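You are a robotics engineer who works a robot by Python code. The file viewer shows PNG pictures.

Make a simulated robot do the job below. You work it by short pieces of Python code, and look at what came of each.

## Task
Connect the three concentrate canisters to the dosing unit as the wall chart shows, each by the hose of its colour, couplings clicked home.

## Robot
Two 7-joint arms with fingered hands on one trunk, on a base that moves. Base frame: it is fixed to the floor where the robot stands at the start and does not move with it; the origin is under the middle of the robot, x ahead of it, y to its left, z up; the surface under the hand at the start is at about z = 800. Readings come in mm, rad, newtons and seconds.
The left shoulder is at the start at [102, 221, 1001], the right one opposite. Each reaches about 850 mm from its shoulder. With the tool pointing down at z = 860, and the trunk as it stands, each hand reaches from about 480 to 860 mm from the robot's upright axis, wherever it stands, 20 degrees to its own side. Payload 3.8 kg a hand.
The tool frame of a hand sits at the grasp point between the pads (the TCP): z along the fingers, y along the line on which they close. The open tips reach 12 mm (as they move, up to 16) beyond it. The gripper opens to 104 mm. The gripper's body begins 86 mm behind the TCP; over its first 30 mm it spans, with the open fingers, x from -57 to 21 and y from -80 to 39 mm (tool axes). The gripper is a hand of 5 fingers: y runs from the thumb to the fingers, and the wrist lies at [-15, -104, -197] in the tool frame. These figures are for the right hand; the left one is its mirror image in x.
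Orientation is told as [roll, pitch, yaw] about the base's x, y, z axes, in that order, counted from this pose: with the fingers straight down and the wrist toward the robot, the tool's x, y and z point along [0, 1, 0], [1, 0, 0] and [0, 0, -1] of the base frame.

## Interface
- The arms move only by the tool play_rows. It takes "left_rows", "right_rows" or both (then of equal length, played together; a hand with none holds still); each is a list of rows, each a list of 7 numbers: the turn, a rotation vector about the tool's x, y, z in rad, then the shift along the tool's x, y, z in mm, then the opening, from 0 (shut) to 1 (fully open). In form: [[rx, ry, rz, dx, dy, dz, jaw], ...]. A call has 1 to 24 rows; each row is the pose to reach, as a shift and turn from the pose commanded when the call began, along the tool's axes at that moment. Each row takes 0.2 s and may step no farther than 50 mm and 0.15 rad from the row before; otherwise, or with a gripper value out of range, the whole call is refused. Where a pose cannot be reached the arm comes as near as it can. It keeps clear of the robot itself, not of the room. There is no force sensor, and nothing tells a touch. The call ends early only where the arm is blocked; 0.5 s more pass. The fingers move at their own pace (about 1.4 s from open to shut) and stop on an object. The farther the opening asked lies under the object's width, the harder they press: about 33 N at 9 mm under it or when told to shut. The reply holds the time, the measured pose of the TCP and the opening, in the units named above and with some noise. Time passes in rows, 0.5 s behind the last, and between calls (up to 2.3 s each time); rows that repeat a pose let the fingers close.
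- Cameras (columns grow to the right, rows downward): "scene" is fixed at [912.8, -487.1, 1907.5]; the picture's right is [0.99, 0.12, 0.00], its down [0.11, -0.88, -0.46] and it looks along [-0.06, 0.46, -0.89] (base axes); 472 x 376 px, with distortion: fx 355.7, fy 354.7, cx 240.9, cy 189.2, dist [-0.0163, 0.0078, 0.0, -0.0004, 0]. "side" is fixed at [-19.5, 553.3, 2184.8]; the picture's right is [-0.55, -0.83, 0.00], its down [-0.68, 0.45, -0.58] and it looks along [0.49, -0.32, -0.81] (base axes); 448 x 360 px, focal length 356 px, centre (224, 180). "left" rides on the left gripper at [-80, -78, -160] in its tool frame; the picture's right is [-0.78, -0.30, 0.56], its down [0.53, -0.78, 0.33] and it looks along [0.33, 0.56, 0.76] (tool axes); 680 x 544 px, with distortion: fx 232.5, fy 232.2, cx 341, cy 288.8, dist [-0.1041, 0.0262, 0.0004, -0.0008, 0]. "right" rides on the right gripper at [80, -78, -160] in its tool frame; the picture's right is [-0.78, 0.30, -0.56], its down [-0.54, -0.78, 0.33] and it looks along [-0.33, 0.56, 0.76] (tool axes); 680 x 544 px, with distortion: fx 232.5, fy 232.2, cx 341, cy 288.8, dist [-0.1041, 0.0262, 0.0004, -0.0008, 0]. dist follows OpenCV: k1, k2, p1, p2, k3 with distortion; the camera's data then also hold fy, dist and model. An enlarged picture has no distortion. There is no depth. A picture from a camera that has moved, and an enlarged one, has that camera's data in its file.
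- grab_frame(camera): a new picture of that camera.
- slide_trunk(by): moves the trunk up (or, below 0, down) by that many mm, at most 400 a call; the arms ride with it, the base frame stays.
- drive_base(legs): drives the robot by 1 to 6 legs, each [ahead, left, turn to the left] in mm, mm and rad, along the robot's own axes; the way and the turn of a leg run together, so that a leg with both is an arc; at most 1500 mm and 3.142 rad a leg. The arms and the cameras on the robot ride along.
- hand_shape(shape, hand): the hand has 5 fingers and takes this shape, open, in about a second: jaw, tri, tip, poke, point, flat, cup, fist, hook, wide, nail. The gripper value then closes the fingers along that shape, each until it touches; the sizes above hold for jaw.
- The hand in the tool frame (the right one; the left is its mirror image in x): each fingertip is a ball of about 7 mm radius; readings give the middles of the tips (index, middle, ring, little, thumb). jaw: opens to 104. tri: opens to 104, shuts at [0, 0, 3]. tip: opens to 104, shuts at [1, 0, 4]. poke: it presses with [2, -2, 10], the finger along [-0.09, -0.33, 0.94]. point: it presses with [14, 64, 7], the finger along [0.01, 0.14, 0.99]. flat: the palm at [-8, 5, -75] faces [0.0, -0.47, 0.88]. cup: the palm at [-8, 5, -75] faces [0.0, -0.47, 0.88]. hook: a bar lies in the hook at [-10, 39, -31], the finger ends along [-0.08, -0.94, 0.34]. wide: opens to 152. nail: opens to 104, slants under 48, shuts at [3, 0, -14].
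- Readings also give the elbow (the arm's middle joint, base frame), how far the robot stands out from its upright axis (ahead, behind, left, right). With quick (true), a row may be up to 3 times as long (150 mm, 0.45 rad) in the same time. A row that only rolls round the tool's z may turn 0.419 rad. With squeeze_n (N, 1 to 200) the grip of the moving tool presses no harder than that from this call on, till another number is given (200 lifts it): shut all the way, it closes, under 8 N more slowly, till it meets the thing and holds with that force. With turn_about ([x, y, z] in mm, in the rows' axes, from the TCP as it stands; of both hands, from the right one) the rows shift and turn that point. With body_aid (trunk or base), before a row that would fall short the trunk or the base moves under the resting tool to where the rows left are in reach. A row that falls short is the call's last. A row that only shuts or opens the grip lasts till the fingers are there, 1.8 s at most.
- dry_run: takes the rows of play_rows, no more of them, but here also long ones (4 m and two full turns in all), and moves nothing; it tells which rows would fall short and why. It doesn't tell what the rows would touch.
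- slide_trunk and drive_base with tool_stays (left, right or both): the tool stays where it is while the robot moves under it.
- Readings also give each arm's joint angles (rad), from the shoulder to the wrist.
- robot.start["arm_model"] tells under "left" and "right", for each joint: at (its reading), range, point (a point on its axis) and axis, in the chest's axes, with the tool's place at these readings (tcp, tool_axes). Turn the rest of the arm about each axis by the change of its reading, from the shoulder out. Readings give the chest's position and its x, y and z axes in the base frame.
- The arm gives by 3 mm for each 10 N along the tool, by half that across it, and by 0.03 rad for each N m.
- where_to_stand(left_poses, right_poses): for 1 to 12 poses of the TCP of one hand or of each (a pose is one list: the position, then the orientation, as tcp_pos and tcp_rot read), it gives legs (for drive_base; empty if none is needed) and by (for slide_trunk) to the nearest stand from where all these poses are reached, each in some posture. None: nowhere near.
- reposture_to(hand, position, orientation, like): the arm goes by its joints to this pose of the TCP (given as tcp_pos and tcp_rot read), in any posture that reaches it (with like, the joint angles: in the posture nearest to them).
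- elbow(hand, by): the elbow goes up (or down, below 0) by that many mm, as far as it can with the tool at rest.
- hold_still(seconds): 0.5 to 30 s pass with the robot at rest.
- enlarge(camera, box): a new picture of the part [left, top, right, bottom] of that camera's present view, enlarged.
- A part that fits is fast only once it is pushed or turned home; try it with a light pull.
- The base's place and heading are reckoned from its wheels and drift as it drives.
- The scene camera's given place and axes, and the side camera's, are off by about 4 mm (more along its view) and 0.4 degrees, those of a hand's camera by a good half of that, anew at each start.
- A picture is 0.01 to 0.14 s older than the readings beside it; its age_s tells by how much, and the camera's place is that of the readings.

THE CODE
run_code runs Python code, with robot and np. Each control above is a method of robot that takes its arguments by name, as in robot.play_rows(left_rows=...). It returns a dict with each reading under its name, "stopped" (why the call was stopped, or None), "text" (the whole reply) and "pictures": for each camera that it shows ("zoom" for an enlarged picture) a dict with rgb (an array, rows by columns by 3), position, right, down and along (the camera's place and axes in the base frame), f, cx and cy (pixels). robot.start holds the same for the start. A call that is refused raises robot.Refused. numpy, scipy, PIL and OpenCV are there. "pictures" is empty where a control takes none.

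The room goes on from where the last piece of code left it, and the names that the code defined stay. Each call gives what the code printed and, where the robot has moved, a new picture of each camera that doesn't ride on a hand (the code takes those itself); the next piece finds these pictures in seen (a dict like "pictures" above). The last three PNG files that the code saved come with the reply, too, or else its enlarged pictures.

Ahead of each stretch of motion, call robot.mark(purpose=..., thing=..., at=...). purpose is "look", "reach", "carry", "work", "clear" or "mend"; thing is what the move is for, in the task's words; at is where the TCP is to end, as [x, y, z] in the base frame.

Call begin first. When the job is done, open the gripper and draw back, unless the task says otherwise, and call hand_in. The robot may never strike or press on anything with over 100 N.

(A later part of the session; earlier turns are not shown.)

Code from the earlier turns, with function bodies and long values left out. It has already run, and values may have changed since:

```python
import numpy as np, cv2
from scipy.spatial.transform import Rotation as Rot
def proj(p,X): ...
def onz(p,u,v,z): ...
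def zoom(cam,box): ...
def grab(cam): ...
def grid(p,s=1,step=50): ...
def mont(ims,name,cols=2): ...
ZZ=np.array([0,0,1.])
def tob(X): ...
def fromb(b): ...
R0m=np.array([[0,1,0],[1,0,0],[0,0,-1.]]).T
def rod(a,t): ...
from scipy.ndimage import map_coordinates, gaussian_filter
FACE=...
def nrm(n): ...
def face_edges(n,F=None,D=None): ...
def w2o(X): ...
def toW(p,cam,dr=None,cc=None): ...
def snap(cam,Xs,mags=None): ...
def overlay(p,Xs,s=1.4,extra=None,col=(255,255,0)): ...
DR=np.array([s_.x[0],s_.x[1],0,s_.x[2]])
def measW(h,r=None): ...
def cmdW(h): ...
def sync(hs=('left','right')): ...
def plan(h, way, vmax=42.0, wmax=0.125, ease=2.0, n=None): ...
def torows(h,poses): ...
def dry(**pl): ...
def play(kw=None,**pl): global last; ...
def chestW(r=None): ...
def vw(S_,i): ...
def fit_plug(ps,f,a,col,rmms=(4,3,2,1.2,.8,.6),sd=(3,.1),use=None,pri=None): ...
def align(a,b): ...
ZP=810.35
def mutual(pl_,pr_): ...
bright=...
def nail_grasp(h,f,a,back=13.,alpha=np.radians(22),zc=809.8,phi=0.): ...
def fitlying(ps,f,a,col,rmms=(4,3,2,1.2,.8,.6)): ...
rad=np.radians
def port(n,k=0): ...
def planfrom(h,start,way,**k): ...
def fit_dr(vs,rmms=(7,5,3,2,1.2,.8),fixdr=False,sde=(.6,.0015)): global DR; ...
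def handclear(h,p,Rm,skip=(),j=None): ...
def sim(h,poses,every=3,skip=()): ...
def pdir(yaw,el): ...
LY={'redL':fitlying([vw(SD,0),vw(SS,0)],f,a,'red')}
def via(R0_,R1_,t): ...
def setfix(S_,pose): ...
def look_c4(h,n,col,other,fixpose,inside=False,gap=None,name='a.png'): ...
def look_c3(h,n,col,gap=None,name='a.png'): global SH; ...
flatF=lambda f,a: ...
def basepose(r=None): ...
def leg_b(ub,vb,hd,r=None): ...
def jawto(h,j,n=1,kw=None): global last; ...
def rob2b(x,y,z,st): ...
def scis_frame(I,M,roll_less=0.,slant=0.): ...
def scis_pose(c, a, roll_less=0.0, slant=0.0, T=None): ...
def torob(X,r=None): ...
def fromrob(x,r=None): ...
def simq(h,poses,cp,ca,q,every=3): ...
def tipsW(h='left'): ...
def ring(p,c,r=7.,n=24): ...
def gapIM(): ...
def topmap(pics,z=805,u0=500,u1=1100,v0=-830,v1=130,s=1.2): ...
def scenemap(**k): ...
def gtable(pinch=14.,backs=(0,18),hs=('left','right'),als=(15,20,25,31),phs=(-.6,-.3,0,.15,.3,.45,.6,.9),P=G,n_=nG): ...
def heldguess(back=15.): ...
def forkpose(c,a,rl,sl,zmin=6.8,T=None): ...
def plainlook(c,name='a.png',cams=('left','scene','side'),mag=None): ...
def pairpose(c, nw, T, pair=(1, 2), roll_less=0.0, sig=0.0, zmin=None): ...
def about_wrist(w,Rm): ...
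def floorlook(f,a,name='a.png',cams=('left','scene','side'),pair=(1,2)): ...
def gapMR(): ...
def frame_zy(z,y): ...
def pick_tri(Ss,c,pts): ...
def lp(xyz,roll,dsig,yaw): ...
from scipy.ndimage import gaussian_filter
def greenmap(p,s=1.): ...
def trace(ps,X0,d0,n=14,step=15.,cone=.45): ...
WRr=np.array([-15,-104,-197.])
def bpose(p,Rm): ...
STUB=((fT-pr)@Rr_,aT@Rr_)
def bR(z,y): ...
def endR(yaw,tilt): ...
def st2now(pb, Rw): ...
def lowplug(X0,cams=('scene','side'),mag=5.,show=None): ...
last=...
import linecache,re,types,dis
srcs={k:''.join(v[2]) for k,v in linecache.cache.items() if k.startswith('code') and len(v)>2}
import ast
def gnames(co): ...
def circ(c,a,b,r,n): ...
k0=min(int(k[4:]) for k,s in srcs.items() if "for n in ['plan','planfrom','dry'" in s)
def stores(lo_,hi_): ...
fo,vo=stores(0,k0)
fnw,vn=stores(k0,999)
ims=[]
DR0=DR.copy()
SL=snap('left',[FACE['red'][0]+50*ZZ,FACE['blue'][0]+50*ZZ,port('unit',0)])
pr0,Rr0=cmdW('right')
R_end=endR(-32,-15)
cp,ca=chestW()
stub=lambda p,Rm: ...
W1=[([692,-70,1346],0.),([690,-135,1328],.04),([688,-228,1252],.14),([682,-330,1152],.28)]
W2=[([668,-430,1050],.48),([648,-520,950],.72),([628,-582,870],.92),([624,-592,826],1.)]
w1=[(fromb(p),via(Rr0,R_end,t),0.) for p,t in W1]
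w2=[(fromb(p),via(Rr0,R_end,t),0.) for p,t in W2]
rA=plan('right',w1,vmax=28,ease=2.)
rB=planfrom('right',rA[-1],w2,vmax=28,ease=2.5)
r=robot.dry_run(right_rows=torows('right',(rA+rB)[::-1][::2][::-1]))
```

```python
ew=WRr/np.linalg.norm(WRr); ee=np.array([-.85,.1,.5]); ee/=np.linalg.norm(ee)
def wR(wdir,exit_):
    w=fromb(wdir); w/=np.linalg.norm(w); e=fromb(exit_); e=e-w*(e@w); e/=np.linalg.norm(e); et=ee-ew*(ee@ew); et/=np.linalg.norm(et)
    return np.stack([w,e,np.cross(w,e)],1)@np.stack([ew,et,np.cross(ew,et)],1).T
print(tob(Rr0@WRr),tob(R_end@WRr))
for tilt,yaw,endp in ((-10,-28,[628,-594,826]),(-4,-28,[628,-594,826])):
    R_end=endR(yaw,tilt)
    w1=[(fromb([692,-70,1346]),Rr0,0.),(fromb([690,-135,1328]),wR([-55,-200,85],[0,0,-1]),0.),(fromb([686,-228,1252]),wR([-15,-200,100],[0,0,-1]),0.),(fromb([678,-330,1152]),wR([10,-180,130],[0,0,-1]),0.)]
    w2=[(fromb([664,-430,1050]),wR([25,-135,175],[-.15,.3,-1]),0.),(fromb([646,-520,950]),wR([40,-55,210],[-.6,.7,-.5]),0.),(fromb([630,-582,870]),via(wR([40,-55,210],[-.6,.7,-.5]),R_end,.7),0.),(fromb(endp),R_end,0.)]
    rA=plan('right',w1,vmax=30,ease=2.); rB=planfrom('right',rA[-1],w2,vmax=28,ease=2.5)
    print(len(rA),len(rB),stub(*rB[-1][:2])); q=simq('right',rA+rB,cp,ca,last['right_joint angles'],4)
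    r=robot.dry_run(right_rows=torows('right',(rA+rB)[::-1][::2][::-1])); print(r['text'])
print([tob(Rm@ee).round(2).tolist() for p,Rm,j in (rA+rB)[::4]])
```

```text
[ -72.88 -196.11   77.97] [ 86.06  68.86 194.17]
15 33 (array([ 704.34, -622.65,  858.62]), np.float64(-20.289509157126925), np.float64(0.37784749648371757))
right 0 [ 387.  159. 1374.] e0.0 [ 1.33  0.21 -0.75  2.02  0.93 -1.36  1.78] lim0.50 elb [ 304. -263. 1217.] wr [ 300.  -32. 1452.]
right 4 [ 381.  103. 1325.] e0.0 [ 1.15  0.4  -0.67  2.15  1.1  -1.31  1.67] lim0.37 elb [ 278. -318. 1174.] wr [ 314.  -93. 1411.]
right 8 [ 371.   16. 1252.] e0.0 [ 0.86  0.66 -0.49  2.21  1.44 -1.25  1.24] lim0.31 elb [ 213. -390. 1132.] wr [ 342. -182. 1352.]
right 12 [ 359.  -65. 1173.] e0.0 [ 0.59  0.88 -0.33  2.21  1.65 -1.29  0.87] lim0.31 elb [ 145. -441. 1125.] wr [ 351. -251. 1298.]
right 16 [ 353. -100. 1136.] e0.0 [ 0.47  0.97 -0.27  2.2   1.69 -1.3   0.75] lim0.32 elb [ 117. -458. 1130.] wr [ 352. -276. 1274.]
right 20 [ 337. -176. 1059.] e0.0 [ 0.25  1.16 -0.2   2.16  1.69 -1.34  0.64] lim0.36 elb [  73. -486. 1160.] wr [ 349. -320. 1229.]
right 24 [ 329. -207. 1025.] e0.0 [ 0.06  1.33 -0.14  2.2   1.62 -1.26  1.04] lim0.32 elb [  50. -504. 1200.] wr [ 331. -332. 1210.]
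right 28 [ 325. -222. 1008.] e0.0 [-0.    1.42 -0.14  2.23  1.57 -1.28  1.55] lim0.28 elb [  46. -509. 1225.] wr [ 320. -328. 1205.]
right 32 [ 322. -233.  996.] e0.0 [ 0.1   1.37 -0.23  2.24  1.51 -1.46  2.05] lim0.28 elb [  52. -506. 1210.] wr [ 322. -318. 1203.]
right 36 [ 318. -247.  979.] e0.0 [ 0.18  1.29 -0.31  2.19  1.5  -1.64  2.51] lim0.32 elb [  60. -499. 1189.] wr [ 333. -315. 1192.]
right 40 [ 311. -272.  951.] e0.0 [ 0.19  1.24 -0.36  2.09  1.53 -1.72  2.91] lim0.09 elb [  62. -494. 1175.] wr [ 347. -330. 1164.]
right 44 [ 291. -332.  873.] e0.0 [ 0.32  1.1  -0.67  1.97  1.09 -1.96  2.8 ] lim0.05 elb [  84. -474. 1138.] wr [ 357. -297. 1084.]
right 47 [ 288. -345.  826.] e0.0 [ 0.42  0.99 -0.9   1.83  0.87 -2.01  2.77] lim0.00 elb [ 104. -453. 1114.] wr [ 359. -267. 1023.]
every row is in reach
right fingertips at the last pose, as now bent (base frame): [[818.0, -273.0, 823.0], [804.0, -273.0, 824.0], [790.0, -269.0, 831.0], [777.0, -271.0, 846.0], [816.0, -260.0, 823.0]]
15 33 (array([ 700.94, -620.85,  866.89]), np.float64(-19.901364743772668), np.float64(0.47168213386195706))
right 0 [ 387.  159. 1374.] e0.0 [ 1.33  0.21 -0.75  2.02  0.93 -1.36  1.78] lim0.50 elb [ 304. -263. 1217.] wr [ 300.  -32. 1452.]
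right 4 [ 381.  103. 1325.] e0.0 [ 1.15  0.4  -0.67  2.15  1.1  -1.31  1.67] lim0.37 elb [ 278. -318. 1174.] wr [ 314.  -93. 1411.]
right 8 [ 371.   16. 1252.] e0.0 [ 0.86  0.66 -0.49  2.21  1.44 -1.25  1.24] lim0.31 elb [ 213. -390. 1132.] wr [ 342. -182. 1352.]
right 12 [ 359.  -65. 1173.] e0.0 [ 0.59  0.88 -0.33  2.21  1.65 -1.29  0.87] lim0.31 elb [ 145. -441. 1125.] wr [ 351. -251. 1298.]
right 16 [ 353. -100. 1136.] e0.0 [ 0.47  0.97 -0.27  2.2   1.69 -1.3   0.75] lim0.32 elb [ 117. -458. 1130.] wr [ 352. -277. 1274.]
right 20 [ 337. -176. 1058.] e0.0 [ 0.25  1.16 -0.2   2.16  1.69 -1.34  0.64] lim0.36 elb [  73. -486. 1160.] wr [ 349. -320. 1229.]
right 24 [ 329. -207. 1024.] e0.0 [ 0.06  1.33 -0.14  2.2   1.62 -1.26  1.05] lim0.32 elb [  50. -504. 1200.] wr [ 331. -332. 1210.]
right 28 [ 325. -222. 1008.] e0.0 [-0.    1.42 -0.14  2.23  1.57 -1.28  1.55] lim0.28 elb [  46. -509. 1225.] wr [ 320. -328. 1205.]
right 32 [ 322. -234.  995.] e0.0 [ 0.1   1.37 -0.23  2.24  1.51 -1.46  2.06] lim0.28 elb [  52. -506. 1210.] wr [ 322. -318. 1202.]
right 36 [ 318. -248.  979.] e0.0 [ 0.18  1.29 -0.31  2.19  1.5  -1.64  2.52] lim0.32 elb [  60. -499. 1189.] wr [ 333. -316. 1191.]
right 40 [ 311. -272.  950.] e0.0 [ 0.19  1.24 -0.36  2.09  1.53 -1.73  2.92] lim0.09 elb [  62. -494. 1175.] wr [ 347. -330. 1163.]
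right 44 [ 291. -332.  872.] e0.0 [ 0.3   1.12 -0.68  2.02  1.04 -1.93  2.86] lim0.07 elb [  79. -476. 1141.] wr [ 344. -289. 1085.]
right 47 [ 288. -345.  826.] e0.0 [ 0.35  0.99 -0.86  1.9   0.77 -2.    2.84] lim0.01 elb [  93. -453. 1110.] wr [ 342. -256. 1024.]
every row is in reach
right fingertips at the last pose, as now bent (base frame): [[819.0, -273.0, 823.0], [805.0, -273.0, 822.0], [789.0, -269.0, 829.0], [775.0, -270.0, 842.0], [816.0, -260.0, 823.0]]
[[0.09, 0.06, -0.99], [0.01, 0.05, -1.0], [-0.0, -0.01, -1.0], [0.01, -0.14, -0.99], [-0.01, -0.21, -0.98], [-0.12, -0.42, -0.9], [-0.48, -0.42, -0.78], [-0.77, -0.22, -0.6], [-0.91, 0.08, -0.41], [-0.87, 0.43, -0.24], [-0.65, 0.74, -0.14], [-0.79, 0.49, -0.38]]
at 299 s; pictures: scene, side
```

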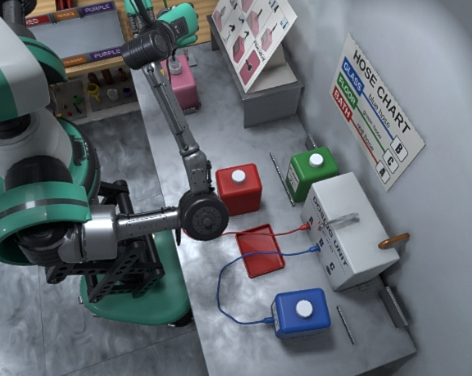

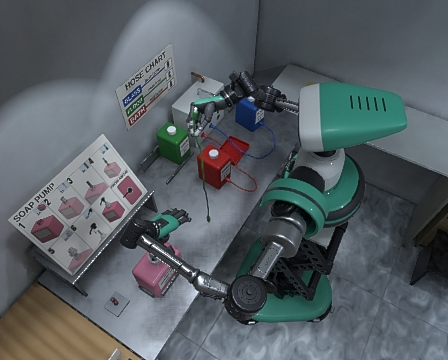

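```python
R_end=endR(-28,-10)
Pw=[[692,-70,1346],[690,-135,1328],[690,-228,1252],[688,-330,1152],[676,-430,1050],[654,-520,950],[634,-580,872],[628,-594,826]]
Wd=[tob(Rr0@WRr),[-62,-195,88],[-25,-192,112],[0,-165,150],[20,-112,192],[42,-42,215],[62,35,211],tob(R_end@WRr)]
Rs=[Rr0]
for w in Wd[1:]:
    w=fromb(w); w/=np.linalg.norm(w); Rs.append(align(Rs[-1]@ew,w)@Rs[-1])
tw=Rot.from_matrix(Rs[-1].T@R_end).as_rotvec(); print('twist',tw@ew,np.linalg.norm(tw))
fr=[0,.03,.1,.25,.48,.72,.92,1.]
ws=[(fromb(p),Rm@Rot.from_rotvec(tw*t).as_matrix(),0.) for p,Rm,t in zip(Pw,Rs,fr)]
rA=plan('right',ws[:4],vmax=30,ease=2.); rB=planfrom('right',rA[-1],ws[4:],vmax=28,ease=2.5)
print(len(rA),len(rB),stub(*rB[-1][:2])); q=simq('right',rA+rB,cp,ca,last['right_joint angles'],3)
print([tob(Rm@ee).round(2).tolist() for p,Rm,j in ws]); print([handclear('right',p,Rm,j=0.)[:2] for p,Rm,j in ws])
r=robot.dry_run(right_rows=torows('right',(rA+rB)[::-1][::2][::-1])); print(r['text']); r=dry(right=rA)
```

```text
twist -2.211648625567544 2.2116486255675443
15 20 (array([ 704.34, -622.65,  858.62]), np.float64(-20.28950915712691), np.float64(0.37784749648371724))
right 0 [ 387.  159. 1374.] e0.0 [ 1.33  0.21 -0.75  2.02  0.93 -1.36  1.78] lim0.50 elb [ 304. -263. 1217.] wr [ 300.  -32. 1452.]
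right 3 [ 384.  130. 1333.] e0.0 [ 1.21  0.31 -0.73  2.11  0.98 -1.35  1.77] lim0.40 elb [ 290. -293. 1186.] wr [ 304.  -61. 1419.]
right 6 [ 378.   57. 1292.] e0.0 [ 1.05  0.51 -0.58  2.2   1.24 -1.38  1.66] lim0.32 elb [ 255. -351. 1156.] wr [ 321. -133. 1394.]
right 9 [ 373.   -5. 1233.] e0.0 [ 0.85  0.69 -0.46  2.22  1.43 -1.41  1.56] lim0.29 elb [ 208. -397. 1134.] wr [ 339. -190. 1354.]
right 12 [ 368.  -66. 1173.] e0.0 [ 0.69  0.86 -0.39  2.21  1.55 -1.48  1.55] lim0.30 elb [ 163. -435. 1132.] wr [ 349. -236. 1317.]
right 15 [ 365.  -89. 1148.] e0.0 [ 0.63  0.92 -0.37  2.19  1.58 -1.5   1.55] lim0.32 elb [ 146. -447. 1135.] wr [ 354. -253. 1301.]
right 18 [ 357. -139. 1099.] e0.0 [ 0.53  1.05 -0.36  2.19  1.59 -1.56  1.67] lim0.33 elb [ 116. -470. 1151.] wr [ 353. -277. 1274.]
right 21 [ 345. -193. 1040.] e0.0 [ 0.44  1.16 -0.39  2.15  1.55 -1.62  1.81] lim0.37 elb [  94. -485. 1168.] wr [ 358. -300. 1237.]
right 24 [ 328. -246.  982.] e0.0 [ 0.37  1.24 -0.46  2.12  1.45 -1.68  2.03] lim0.33 elb [  79. -493. 1180.] wr [ 355. -313. 1194.]
right 27 [ 312. -291.  929.] e0.0 [ 0.35  1.22 -0.57  2.06  1.29 -1.77  2.26] lim0.23 elb [  78. -490. 1172.] wr [ 355. -314. 1147.]
right 30 [ 296. -328.  880.] e0.0 [ 0.35  1.14 -0.69  1.98  1.1  -1.9   2.52] lim0.10 elb [  84. -478. 1148.] wr [ 358. -303. 1093.]
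right 33 [ 288. -344.  830.] e0.0 [ 0.4   1.   -0.86  1.85  0.87 -2.01  2.75] lim0.00 elb [ 100. -454. 1115.] wr [ 359. -270. 1029.]
right 34 [ 288. -345.  826.] e0.0 [ 0.42  0.99 -0.9   1.83  0.87 -2.01  2.77] lim0.00 elb [ 104. -453. 1114.] wr [ 359. -267. 1023.]
[[0.09, 0.06, -0.99], [0.0, 0.04, -1.0], [-0.23, -0.03, -0.97], [-0.55, -0.16, -0.82], [-0.86, -0.14, -0.5], [-0.96, 0.11, -0.24], [-0.91, 0.33, -0.25], [-0.87, 0.35, -0.35]]
[(220, 'shelf'), (237, 'shelf'), (237, 'redcap'), (144, 'redcap'), (105, 'red'), (117, 'blue'), (73, 'bench'), (31, 'bench')]
every row is in reach
right fingertips at the last pose, as now bent (base frame): [[818.0, -273.0, 823.0], [804.0, -273.0, 824.0], [790.0, -269.0, 831.0], [777.0, -271.0, 846.0], [816.0, -260.0, 823.0]]
dry: [15] every row is in reach
right fingertips at the last pose, as now bent (base frame): [[762.0, -2.0, 1151.0], [759.0, -12.0, 1141.0], [758.0, -28.0, 1136.0], [766.0, -45.0, 1131.0], [752.0, -9.0, 1157.0]]
at 299 s; pictures: scene, side
```

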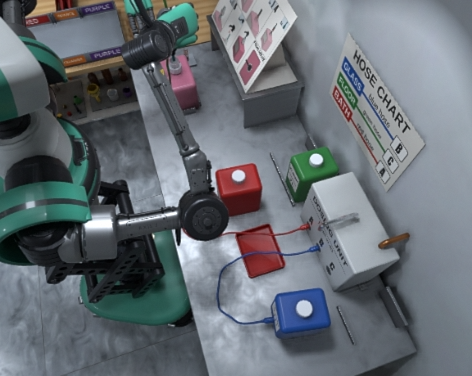

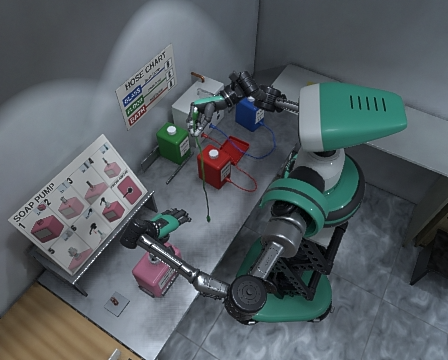

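```python
robot.mark(purpose='mend',thing='green hose (lay it on the bench)',at=[float(x) for x in w2o(rB[-1][0])])
play(right=rA); print(last['right_fingertips'])
z1=zoom('side',[165,135,275,235]); z2=zoom('left',[250,170,420,306]); z3=zoom('scene',[150,130,290,260])
mont([grid(bright(z1,1.3),1.5),grid(bright(z2,1.3)),grid(bright(z3,1.3),1.4)],'a.png')
```

```text
right t 302.2 bench [ 689.78 -330.8  1149.86] err [ 1.78 -0.8  -2.14] rot err mrad [ 0.43 -3.75 -2.32] w 0.0 q [0.646, 0.937, -0.393, 2.201, 1.597, -1.459, 1.538] elbow [ 496.15 -710.49 1142.76]
chest [382.8, -115.7, 1274.4] [0.8796, 0.4745, -0.0337] ["right joints allow a turn about the tool's z of: [2.269, -4.014]"]
[[1.8, 1.7, 3.1], [-12.4, 2.5, 6.3], [-28.2, 0.0, 0.1], [-43.0, 1.6, -11.3], [-1.3, -10.8, 4.3]]
at 302 s; pictures: scene, side, a.png
```

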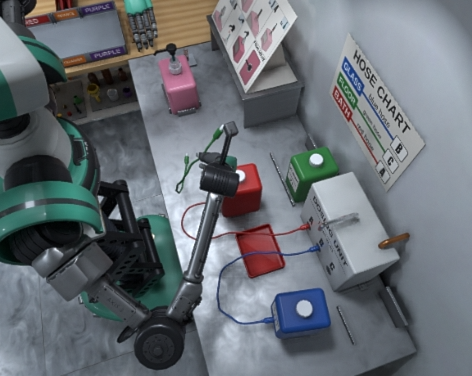

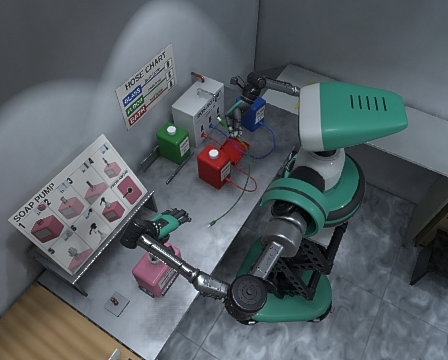

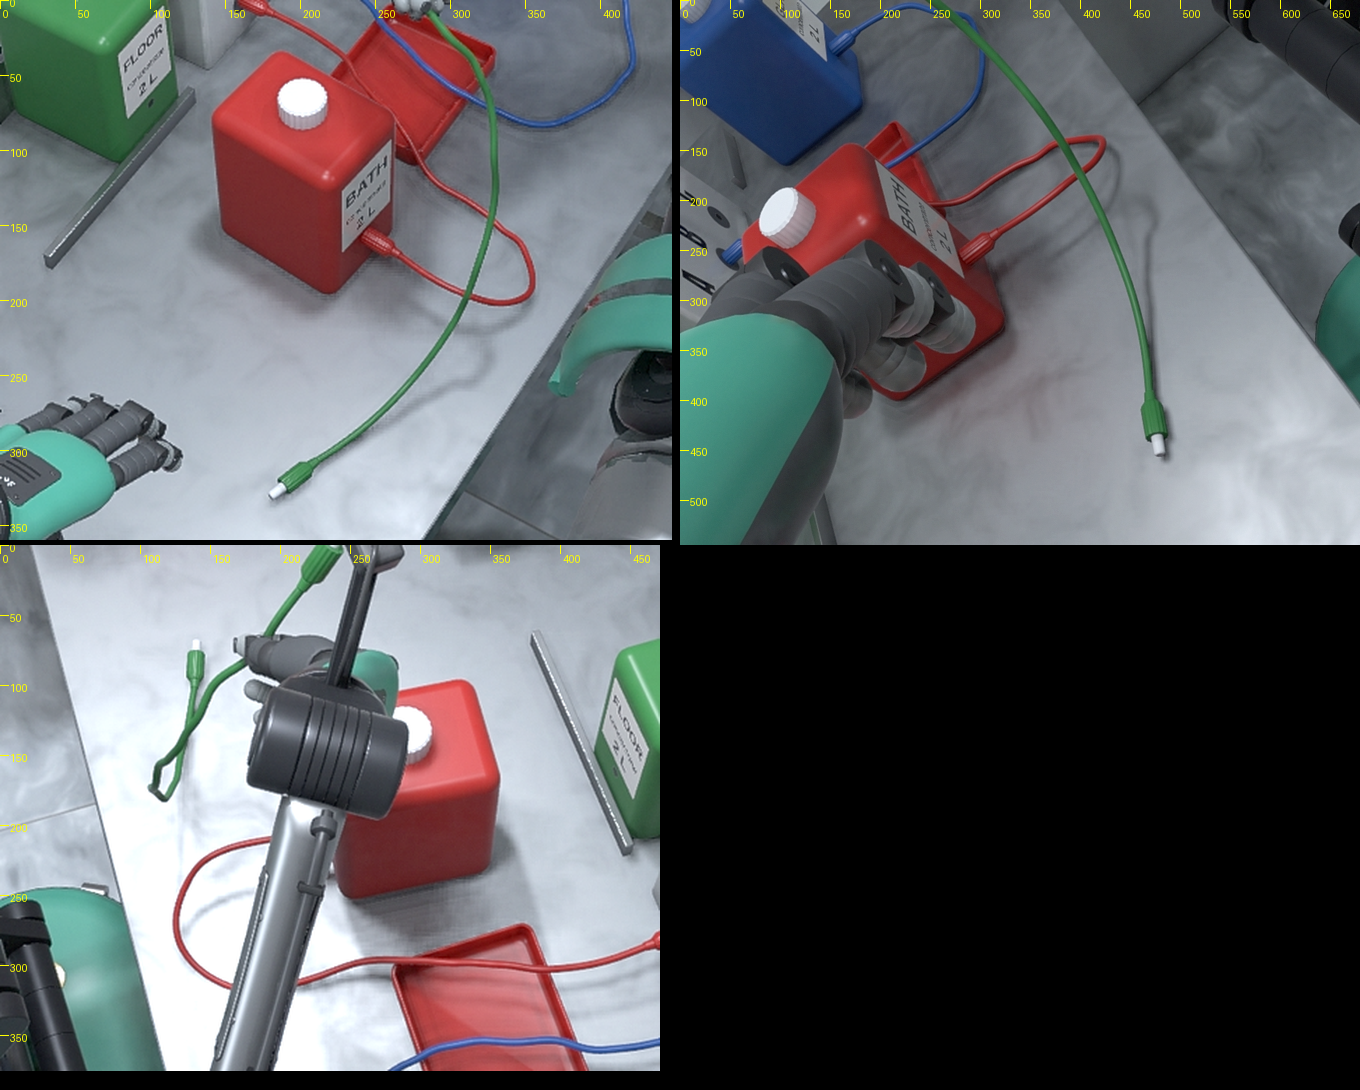

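```python
pD=toW(z1,'side'); pLf=toW(z2,'left'); pSn=toW(z3,'scene')
X0=onz(pLf,(1157-680),430,ZP); print(tob(X0),tob(onz(pD,285/1.5,485/1.5,ZP)))
fG,aG=fitlying([pLf],X0,pdir(75,0),'green',rmms=(6,4,3,2,1.2,.8))
Sx={cam:snap(cam,[fromb([620,-230,950])],[mg]) for cam,mg in (('left',2.5),('side',3.2),('scene',3.))}; ps=[vw(Sx[k],0) for k in Sx]
Xh=trace(ps,fG-36*aG,-aG,n=30); print(tob(Xh)[::2].round())
mont([overlay(bright(p,1.3),Xh,1.4 if i else 1) for i,p in enumerate(ps)],'a.png')
```

```text
[ 652.76 -100.24  810.35] [654.87 -98.34 810.35]
plug fit n [72] med 0.10 sd [0.29 0.37 0.31 0.95 0.36]
    green front [654.88 -97.45 810.35] yaw 73.8
[[ 645. -132.  810.]
 [ 635. -160.  806.]
 [ 623. -184.  818.]
 [ 613. -204.  837.]
 [ 604. -222.  860.]
 [ 597. -242.  881.]
 [ 593. -263.  902.]
 [ 591. -278.  927.]
 [ 590. -293.  954.]
 [ 592. -307.  980.]
 [ 597. -320. 1007.]
 [ 603. -324. 1036.]
 [ 612. -335. 1062.]
 [ 624. -339. 1089.]
 [ 639. -338. 1115.]
 [ 658. -333. 1137.]]
at 302 s; pictures: a.png
```

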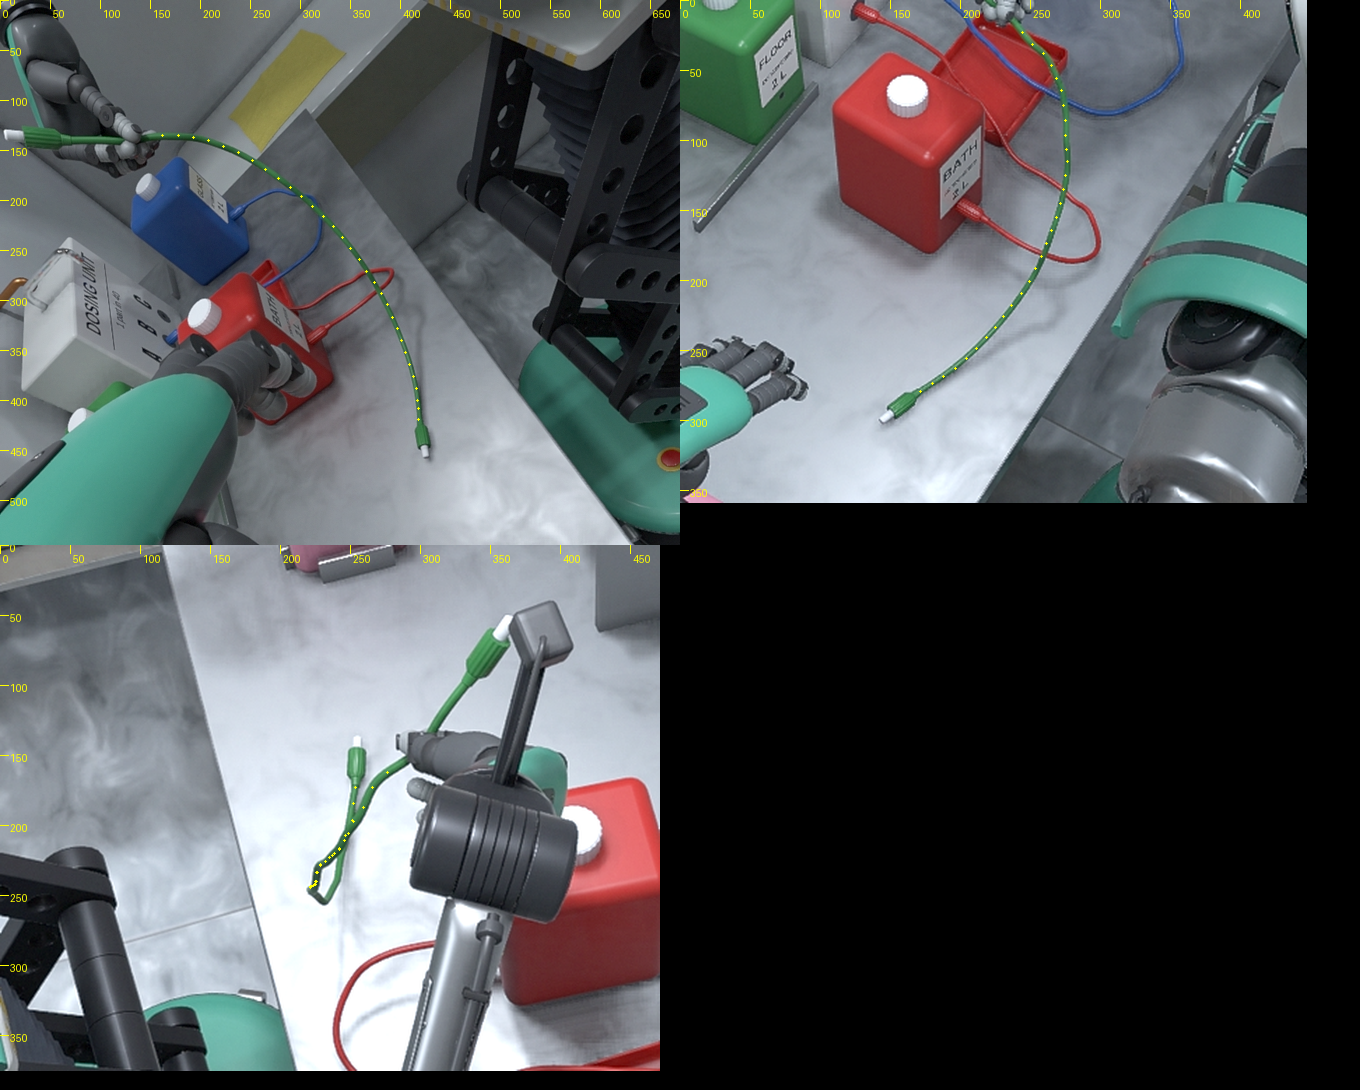

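```python
PB=[[694,-445,1062],[680,-535,960],[648,-590,868]]
wsB=[(fromb(p),w[1],0.) for p,w in zip(PB,ws[4:7])]
rB=plan('right',wsB,vmax=28,ease=2.)
print([handclear('right',p,Rm,j=0.)[:2] for p,Rm,j in rB[::3]]); r=dry(right=rB)
if 'every row' in r['text']:
    play(right=rB); print(last['right_fingertips'],stub(*measW('right')))
    Sx={cam:snap(cam,[fromb([630,-380,830])],[mg]) for cam,mg in (('left',2.5),('side',2.8),('scene',2.2))}; ps=[vw(Sx[k],0) for k in Sx]
    Xh=trace(ps,fG-36*aG,-aG,n=31); print(tob(Xh)[::2].round())
    mont([overlay(bright(p,1.3),Xh,1.4 if i else 1) for i,p in enumerate(ps)]+[grid(bright(grab('right'),1.3))],'a.png')
```

```text
[(143, 'redcap'), (121, 'redcap'), (126, 'red'), (114, 'blue'), (83, 'blue'), (74, 'bench')]
dry: [17] every row is in reach
right fingertips at the last pose, as now bent (base frame): [[835.0, -260.0, 865.0], [821.0, -262.0, 867.0], [807.0, -262.0, 877.0], [796.0, -268.0, 892.0], [831.0, -248.0, 868.0]]
right t 306.1 bench [ 648.25 -590.68  867.96] err [ 0.25 -0.68 -0.04] rot err mrad [3.47 4.43 1.11] w 0.0 q [0.414, 1.114, -0.756, 1.888, 1.077, -1.904, 2.517] elbow [ 446.02 -739.95 1145.56]
chest [382.8, -115.9, 1274.4] [0.8796, 0.4745, -0.0337] ["right joints allow a turn about the tool's z of: [0.524, -1.92]"]
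[[1.8, 1.7, 3.1], [-12.5, 2.7, 5.3], [-28.2, 0.0, 0.1], [-43.0, 1.6, -11.3], [-1.7, -9.0, 3.0]] (array([ 728.09, -618.57,  891.64]), np.float64(-19.09537309141339), np.float64(0.2772414477517756))
[[ 645. -132.  810.]
 [ 643. -160.  817.]
 [ 628. -186.  823.]
 [ 617. -214.  827.]
 [ 604. -240.  834.]
 [ 597. -269.  837.]
 [ 591. -297.  843.]
 [ 594. -327.  844.]
 [ 592. -356.  846.]
 [ 589. -384.  838.]
 [ 587. -413.  846.]
 [ 590. -442.  851.]
 [ 591. -471.  843.]
 [ 594. -500.  850.]
 [ 603. -526.  861.]
 [ 620. -550.  862.]]
at 306 s; pictures: scene, side, a.png
```

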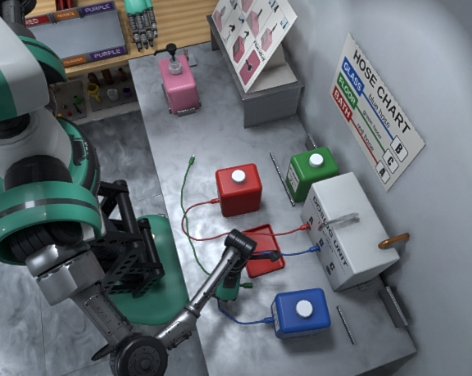

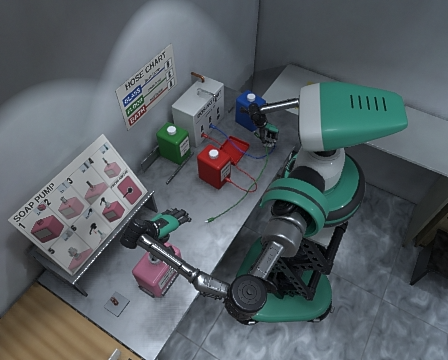

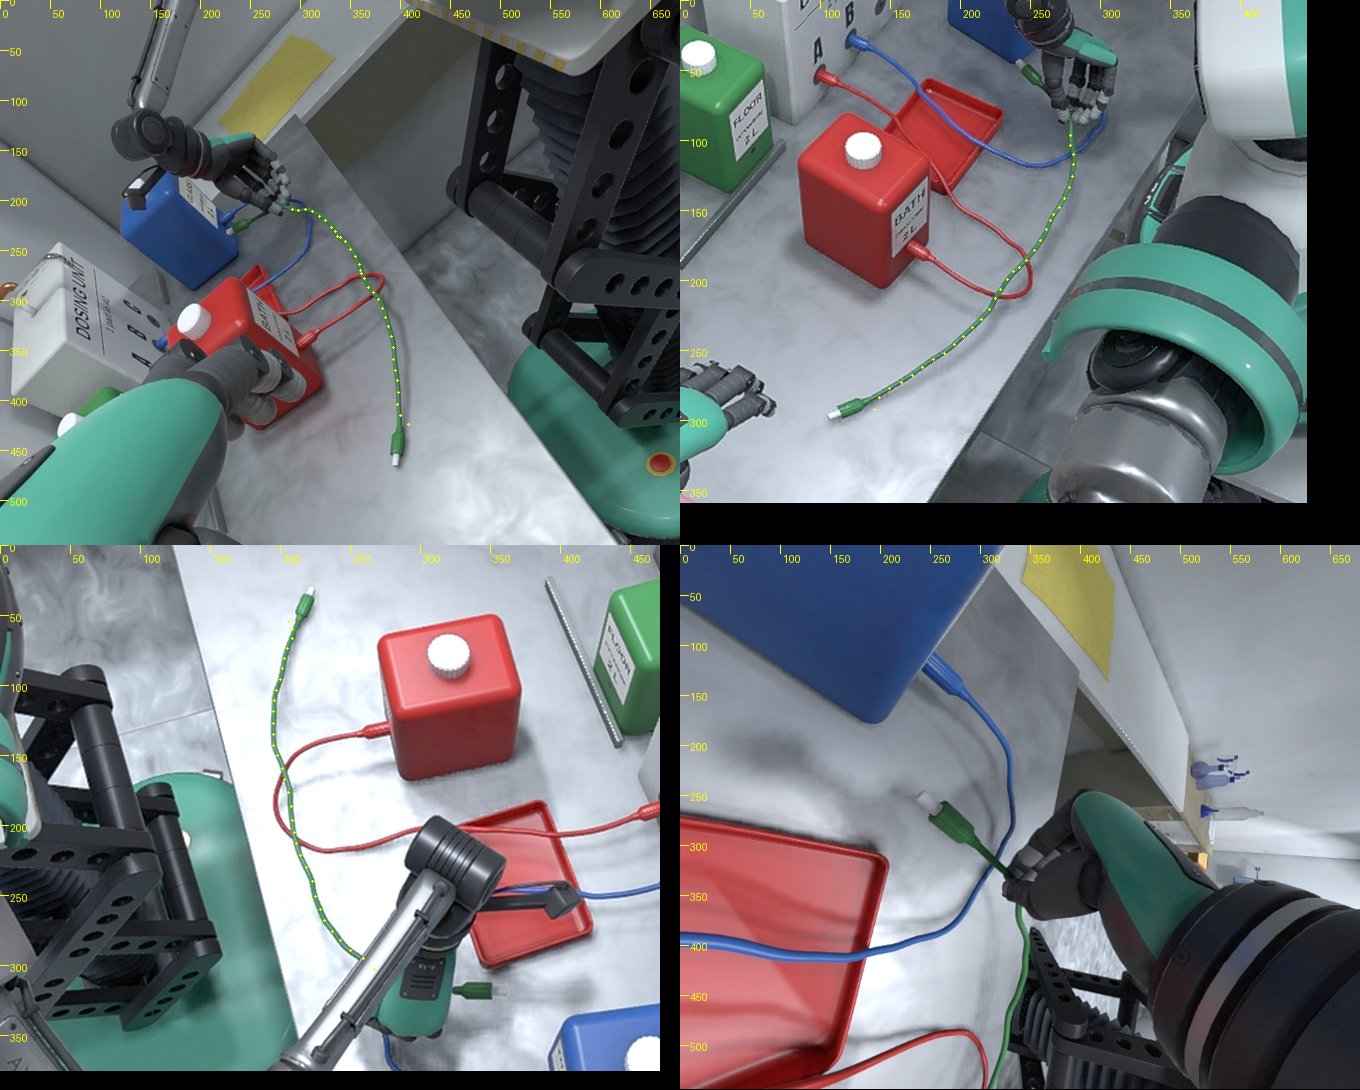

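```python
def colmap(p,col,s=1.2):
    r=p['rgb'].astype(float); R_,G_,B_=r[...,0],r[...,1],r[...,2]
    g={'blue':(B_-R_*1.35-8),'red':(R_-np.maximum(G_,B_)*1.4-8),'green':(G_-np.maximum(R_,B_*1.05))*(B_<G_*.72)}[col]/(r.sum(2)+40)
    return gaussian_filter(np.clip(g,0,None),s)
def trace(ps,X0,d0,n=14,step=15.,cone=.45,col='green'):
    gs=[colmap(p,col) for p in ps]; Xs=[X0]; d=d0/np.linalg.norm(d0)
    def score(X):
        s=0
        for p,g in zip(ps,gs):
            uv=np.atleast_2d(proj(p,X)); s=s+np.sqrt(map_coordinates(g,[uv[:,1],uv[:,0]],order=1,cval=0)+1e-4)
        return s-np.clip(805-X[:,2],0,None)*.2
    for k in range(n):
        b1=np.cross(d,ZZ+.01); b1/=np.linalg.norm(b1); b2=np.cross(d,b1); A_,B_=np.meshgrid(*[np.linspace(-cone,cone,41)]*2)
        D_=d+A_.reshape(-1,1)*b1+B_.reshape(-1,1)*b2; D_/=np.linalg.norm(D_,axis=1)[:,None]
        sc=score(Xs[-1]+step*D_)-.15*(A_**2+B_**2).ravel(); i=sc.argmax(); Xs.append(Xs[-1]+step*D_[i]); d=D_[i]
    return np.array(Xs)
Sx={cam:snap(cam,[fromb([680,-600,830])],[mg]) for cam,mg in (('left',6),('side',6),('right',1.4),('scene',4))}; ps=[vw(Sx[k],0) for k in Sx]
XB=trace(ps,FACE['blue'][0]-37*nrm('blue'),-nrm('blue'),n=26,col='blue'); print(tob(XB).round())
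mont([overlay(bright(p,1.3),XB,1.4 if i in(1,3) else 1) for i,p in enumerate(ps)],'a.png')
pr,Rr_=measW('right'); fT,aT,ed=fit_plug([ps[2],ps[1],ps[3]],pr+Rr_@STUB[0],Rr_@STUB[1],'green',sd=(6,.3),rmms=(9,7,5,4,3,2,1.2,.8)); print('plug in tool',(fT-pr)@Rr_,aT@Rr_,STUB, tob(fT),tob(aT))
```

```text
[[ 716. -718.  852.]
 [ 702. -716.  848.]
 [ 688. -713.  845.]
 [ 674. -709.  839.]
 [ 662. -703.  834.]
 [ 652. -693.  830.]
 [ 645. -681.  824.]
 [ 634. -671.  820.]
 [ 624. -660.  816.]
 [ 617. -648.  811.]
 [ 616. -633.  811.]
 [ 620. -620.  806.]
 [ 623. -605.  805.]
 [ 627. -591.  805.]
 [ 634. -578.  805.]
 [ 641. -564.  805.]
 [ 648. -551.  808.]
 [ 656. -539.  811.]
 [ 668. -530.  815.]
 [ 682. -525.  818.]
 [ 696. -524.  821.]
 [ 711. -521.  824.]
 [ 725. -519.  828.]
 [ 740. -517.  832.]
 [ 754. -519.  836.]
 [ 769. -521.  838.]
 [ 783. -526.  840.]]
plug fit n [71, 30, 56] med 0.86 sd [0.22 0.12 0.41 0.43 1.39]
plug in tool [ 78.1   -3.68 -30.1 ] [ 0.92 -0.07 -0.4 ] (array([ 73.97, -10.54, -46.16]), array([ 0.84, -0.12, -0.53])) [ 726.19 -620.8   873.93] [ 0.93 -0.35  0.12]
at 306 s; pictures: a.png
```

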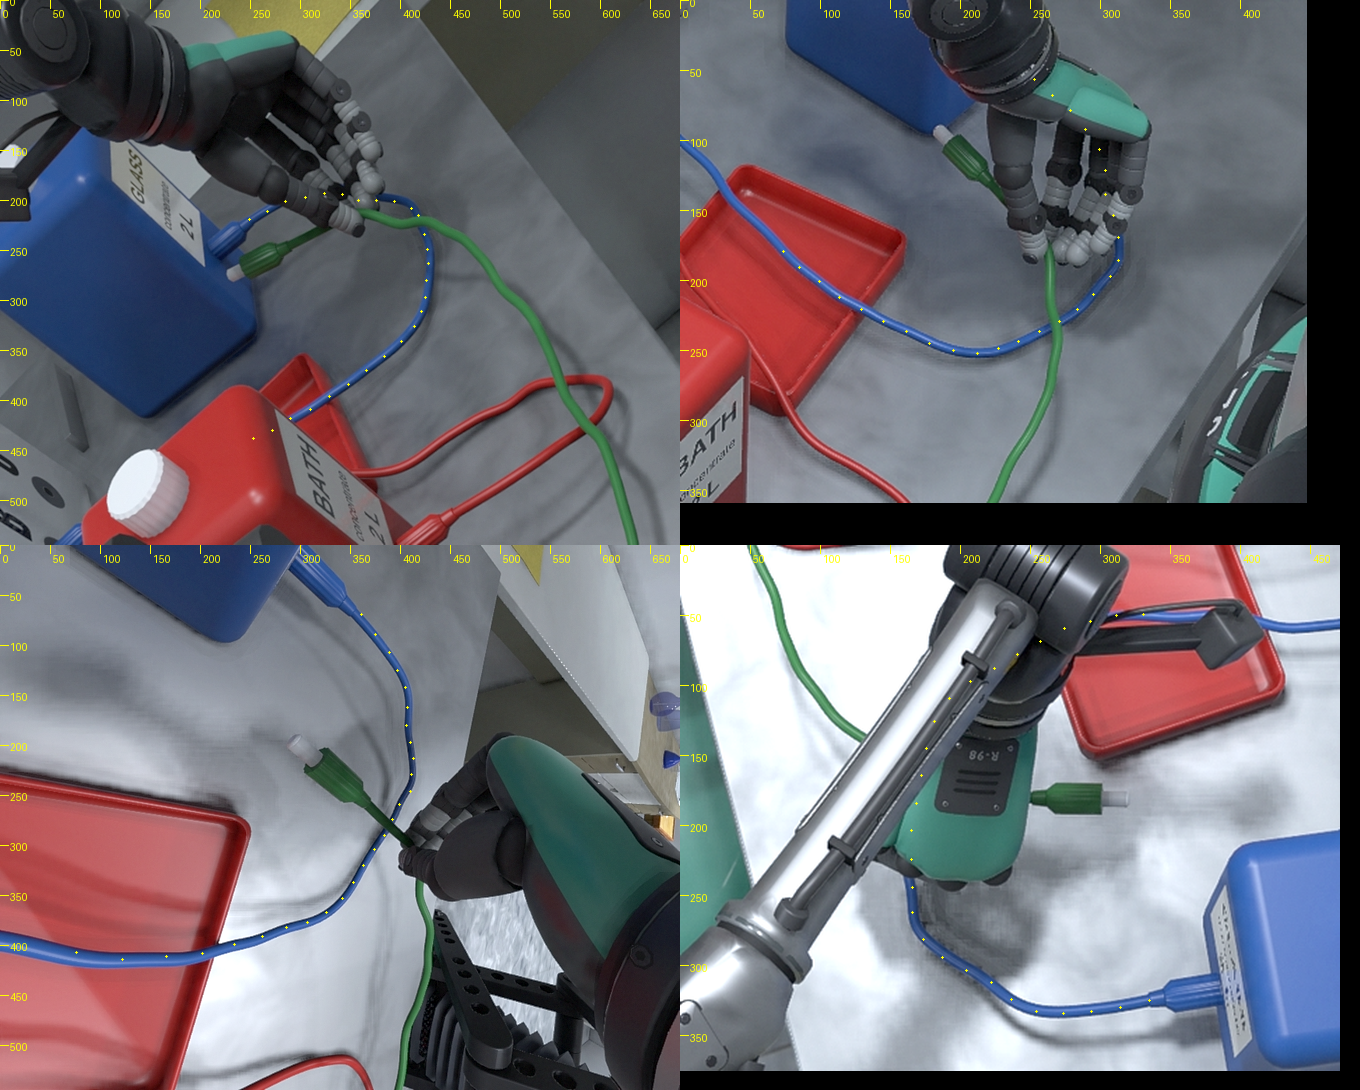

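```python
pr0,Rr0=cmdW('right'); Rset=via(Rr0,R_end,.6); pset=fromb([636,-593,828])
print('front',tob(pset+Rset@((fT-pr)@Rr_)),'axis',tob(Rset@(aT@Rr_)),'tips z',[(pset+Rset@t)[2].round() for t in np.array(last['right_fingertips'])])
r1=plan('right',[(pset,Rset,0.)],n=4,ease=1.5); r2=[(pset,Rset,.35)]
r3=planfrom('right',r2[-1],[(pset+40*ZZ,Rset,.35),(fromb([650,-590,960]),Rset,.35)],n=7)
rr=r1+r2+r3
cRed=FACE['red'][0]+65*nrm('red'); RcanW=rod(ZZ,FACE['red'][1]-np.pi/2)@R0m; print(tob(cRed),tob(RcanW[:,1]))
pAb=np.r_[cRed[:2],1065.]-12*RcanW[:,0]
ll=plan('left',[(fromb([720,-110,1125]),via(cmdW('left')[1],RcanW,.6),.9),(pAb,RcanW,.86)],n=16)
rr+=rr[-1:]*(len(ll)-len(rr))
sim('left',ll,3); sim('right',rr,4); print([mutual(a,b_)[0] for a,b_ in zip(ll,rr)])
r=dry(left=ll,right=rr)
for k,s in srcs.items():
    if 'squeeze_n=40' in s: print(k,s[:1500])
```

```text
front [ 711.79 -626.62  840.06] axis [ 0.91 -0.38  0.19] tips z [np.float64(824.0), np.float64(825.0), np.float64(834.0), np.float64(848.0), np.float64(826.0)]
[ 778.15 -326.08  852.32] [-0.09 -1.    0.  ]
0 [ 622.  156. 1153.] j1.00 e0.0 q [ 0.92  1.63 -0.7   1.72  2.29 -1.72 -1.46] lim0.29 elb [ 319.  243. 1290.] arm 207 pump hand (87, 'pump', 1)
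3 [ 662.   62. 1147.] j0.96 e0.0 q [ 0.97  1.38 -0.66  1.83  2.15 -1.66 -1.17] lim0.35 elb [ 377.  238. 1248.] arm 192 shelf hand (91, 'pump', 1)
6 [ 700.  -43. 1135.] j0.92 e0.0 q [ 1.07  1.07 -0.75  1.86  1.96 -1.6  -0.92] lim0.41 elb [ 453.  206. 1211.] arm 151 shelf hand (138, 'shelf', 15)
9 [ 730. -149. 1118.] j0.89 e0.0 q [ 1.15  0.77 -0.88  1.8   1.79 -1.53 -0.76] lim0.48 elb [ 521.  151. 1191.] arm 123 pump hand (130, 'shelf', 18)
12 [ 754. -255. 1089.] j0.87 e0.0 q [ 1.2   0.48 -1.02  1.64  1.63 -1.43 -0.68] lim0.58 elb [ 570.   80. 1181.] arm 116 pump hand (88, 'redcap', 0)
15 [ 766. -325. 1065.] j0.86 e0.0 q [ 1.22  0.28 -1.1   1.48  1.55 -1.36 -0.67] lim0.65 elb [ 590.   25. 1177.] arm 141 pump hand (71, 'redcap', 0)
0 [ 646. -590.  863.] j0.00 e0.0 q [ 0.41  1.1  -0.77  1.89  1.06 -1.91  2.54] lim0.10 elb [ 445. -736. 1142.] arm 111 blue hand (64, 'bench', 0)
4 [ 636. -593.  828.] j0.35 e0.0 q [ 0.4   1.02 -0.85  1.84  0.92 -1.94  2.66] lim0.07 elb [ 449. -722. 1120.] arm 119 blue hand (26, 'bench', 0)
8 [ 639. -592.  908.] j0.35 e0.0 q [ 0.67  1.18 -1.01  2.    1.16 -2.01  2.75] lim0.00 elb [ 463. -744. 1175.] arm 147 blue hand (106, 'bench', 0)
12 [ 650. -590.  960.] j0.35 e0.0 q [ 1.11  1.24 -1.35  2.03  1.36 -2.01  2.79] lim0.00 elb [ 480. -750. 1222.] arm 177 blue hand (111, 'spout', 19)
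15 [ 650. -590.  960.] j0.35 e0.0 q [ 1.11  1.24 -1.35  2.03  1.36 -2.01  2.79] lim0.00 elb [ 480. -750. 1222.] arm 177 blue hand (111, 'spout', 19)
[659, 632, 597, 564, 531, 495, 455, 414, 372, 331, 293, 258, 225, 193, 170, 163]
dry: [16, 16] every row is in reach
left fingertips at the last pose, as now bent (base frame): [[853.0, -49.0, 1079.0], [870.0, -44.0, 1078.0], [885.0, -39.0, 1082.0], [901.0, -27.0, 1103.0], [804.0, 110.0, 1080.0]]
right fingertips at the last pose, as now bent (base frame): [[837.0, -260.0, 957.0], [822.0, -261.0, 957.0], [808.0, -258.0, 967.0], [796.0, -261.0, 982.0], [833.0, -249.0, 959.0]]
code125 p,Rm=measW('left'); CMD['left']=(w2o(p+2*V+.5*ZZ),CMD['left'][1]); sync(['right'])
nR,lR=nrm('red'),lat('red'); RS=Rstead('left',FACE['red'][1]-np.pi/2); pS_=FACE['red'][0]+80*nR; pS_[2]=950
L_=plan('left',[(pS_+85*ZZ,RS,.88),(pS_+40*ZZ,RS,.86),(pS_,RS,.8)],n=17)+[(pS_,RS,j) for j in(.73,.66,.61,.61,.61)]
f,a=LY['redL']; pg,Rg=nail_grasp('right',f,a,16,rad(25)); pr0,Rr0=cmdW('right')
R1=plan('right',[(fromb([668,-560,945]),via(Rr0,Rg,.2),.26),(fromb([622,-400,880]),via(Rr0,Rg,.5),.24),(fromb([600,-220,850]),via(Rr0,Rg,.9),.24),(pg+30*ZZ-15*a,Rg,.24),(pg+17*ZZ,Rg,.24)],n=22)
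sim('right',R1,3,('bench',)); sim('left',L_,5,('bench','red','redcap')); print([mutual(a_[:2],b_[:2])[0] for a_,b_ in zip(L_,R1)]); r=dry(left=L_,right=R1)
if 'every row' in r['text']:
    robot.mark(purpose='reach',thing='red canister (left hand) and the free red coupling (right hand)',at=[float(a_) for a_ in w2o(pg)])
    r=play(dict(squeeze_n=40),left=L_,right=R1); print(r['left_fingertips'],r['right_fingertips'])
    SR=snap('right',[f-5*a,FACE['red'][0]+55*ZZ,FACE['green'][0]+55*ZZ,FACE['blue'][0]+55*ZZ],[6,3,5,6]); SD=snap('side',[FACE['red'][0]+40*ZZ],[6]); SL=snap('left',[port('red'),port('unit',-1),FACE['blue'][0]+55*ZZ],[4,4,5])
    mont([overlay(bright(vw(S_,i),1.3),allX(vw(S_,i)),s) for S_,i,s in((SR,0,.95),(SR,1,.95),(SR,-1,.95),(SD,0,1.4),(SL,0,.95),(SL,-1,.95))],'a.png',3)
at 306 s; pictures: scene, side
```

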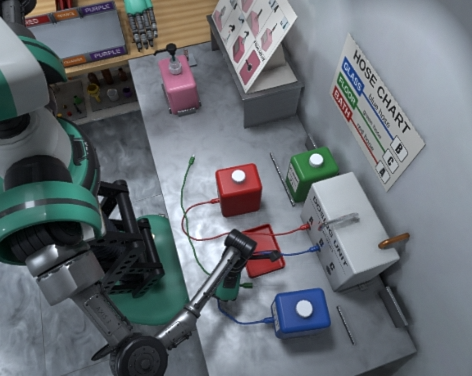

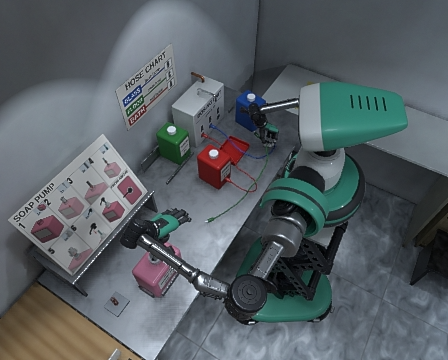

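```python
pset=fromb([636,-593,823]); pgG,RgG=nail_grasp('right',fG,pdir(65,0),16,rad(21))
r1=plan('right',[(pset,Rset,0.)],n=4,ease=1.5); r2=[(pset,Rset,.35)]
r3=planfrom('right',r2[-1],[(pset+40*ZZ,Rset,.35),(fromb([650,-570,950]),via(Rset,RgG,.3),.35)],n=9)
rr=r1+r2+r3; pAb=np.r_[cRed[:2],1060.]
ll=plan('left',[(fromb([720,-110,1125]),via(cmdW('left')[1],RcanW,.6),.9),(pAb,RcanW,.86)],n=16)
rr+=rr[-1:]*(len(ll)-len(rr)); sim('right',rr,4); print([mutual(a,b_)[0] for a,b_ in zip(ll,rr)])
r=dry(left=ll,right=rr)
if 'every row' in r['text']:
    robot.mark(purpose='mend',thing='green hose (set it down); red canister (reach to put it back in place)',at=[float(x) for x in w2o(pset)])
    play(left=ll,right=rr); print(last['right_fingertips'])
    scenemap().save('a.png')
    Sx={cam:snap(cam,[fromb([690,-610,810])],[mg]) for cam,mg in (('right',2.),('side',6))}
    mont([grid(bright(vw(Sx[k],0),1.3),1.4 if k=='side' else 1) for k in Sx]+[grid(bright(grab('left'),1.3))],'b.png')
```

```text
0 [ 646. -590.  862.] j0.00 e0.0 q [ 0.41  1.1  -0.77  1.89  1.05 -1.91  2.54] lim0.10 elb [ 445. -736. 1141.] arm 111 blue hand (64, 'bench', 0)
4 [ 636. -593.  823.] j0.35 e0.0 q [ 0.4   1.01 -0.86  1.83  0.91 -1.93  2.66] lim0.07 elb [ 449. -721. 1119.] arm 118 blue hand (21, 'bench', 0)
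8 [ 637. -591.  897.] j0.35 e0.0 q [ 0.43  1.15 -0.79  2.07  0.98 -2.    2.63] lim0.00 elb [ 443. -744. 1154.] arm 154 blue hand (95, 'bench', 0)
12 [ 649. -572.  949.] j0.35 e0.0 q [ 0.47  1.26 -0.76  2.29  0.92 -1.95  2.47] lim0.05 elb [ 437. -757. 1184.] arm 190 red hand (112, 'blue', 3)
15 [ 650. -570.  950.] j0.35 e0.0 q [ 0.48  1.26 -0.76  2.3   0.91 -1.95  2.46] lim0.06 elb [ 437. -758. 1184.] arm 190 red hand (111, 'blue', 3)
[659, 632, 598, 564, 530, 494, 453, 412, 371, 323, 272, 223, 180, 147, 124, 117]
dry: [16, 16] every row is in reach
left fingertips at the last pose, as now bent (base frame): [[865.0, -45.0, 1074.0], [881.0, -40.0, 1073.0], [896.0, -35.0, 1077.0], [912.0, -23.0, 1098.0], [816.0, 114.0, 1075.0]]
right fingertips at the last pose, as now bent (base frame): [[830.0, -241.0, 947.0], [817.0, -247.0, 945.0], [802.0, -253.0, 952.0], [791.0, -263.0, 964.0], [821.0, -233.0, 949.0]]
left t 309.7 bench [ 778.04 -324.99 1058.76] err [-0.11  1.09 -1.24] rot err mrad [2.53 5.8  3.49] w 130.1 q [1.22, 0.253, -1.091, 1.412, 1.546, -1.368, -0.705] elbow [ 591.61   16.06 1175.66]
right t 309.7 bench [ 651.77 -570.42  950.36] err [ 1.77 -0.42  0.36] rot err mrad [ 1.93  4.12 -1.24] w 36.4 q [0.483, 1.264, -0.761, 2.297, 0.916, -1.951, 2.456] elbow [ 442.35 -759.81 1184.46]
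chest [383.4, -115.6, 1273.0] [0.8796, 0.4745, -0.035] ["left joints allow a turn about the tool's z of: [1.222, -3.491]", "right joints allow a turn about the tool's z of: [0.524, -6.283]"]
[[5.7, 24.5, 3.9], [-10.5, 25.1, 4.3], [-28.2, 25.9, -0.4], [-42.0, 27.9, -12.0], [0.0, -26.7, 3.1]]
at 310 s; pictures: scene, side, a.png, b.png
```

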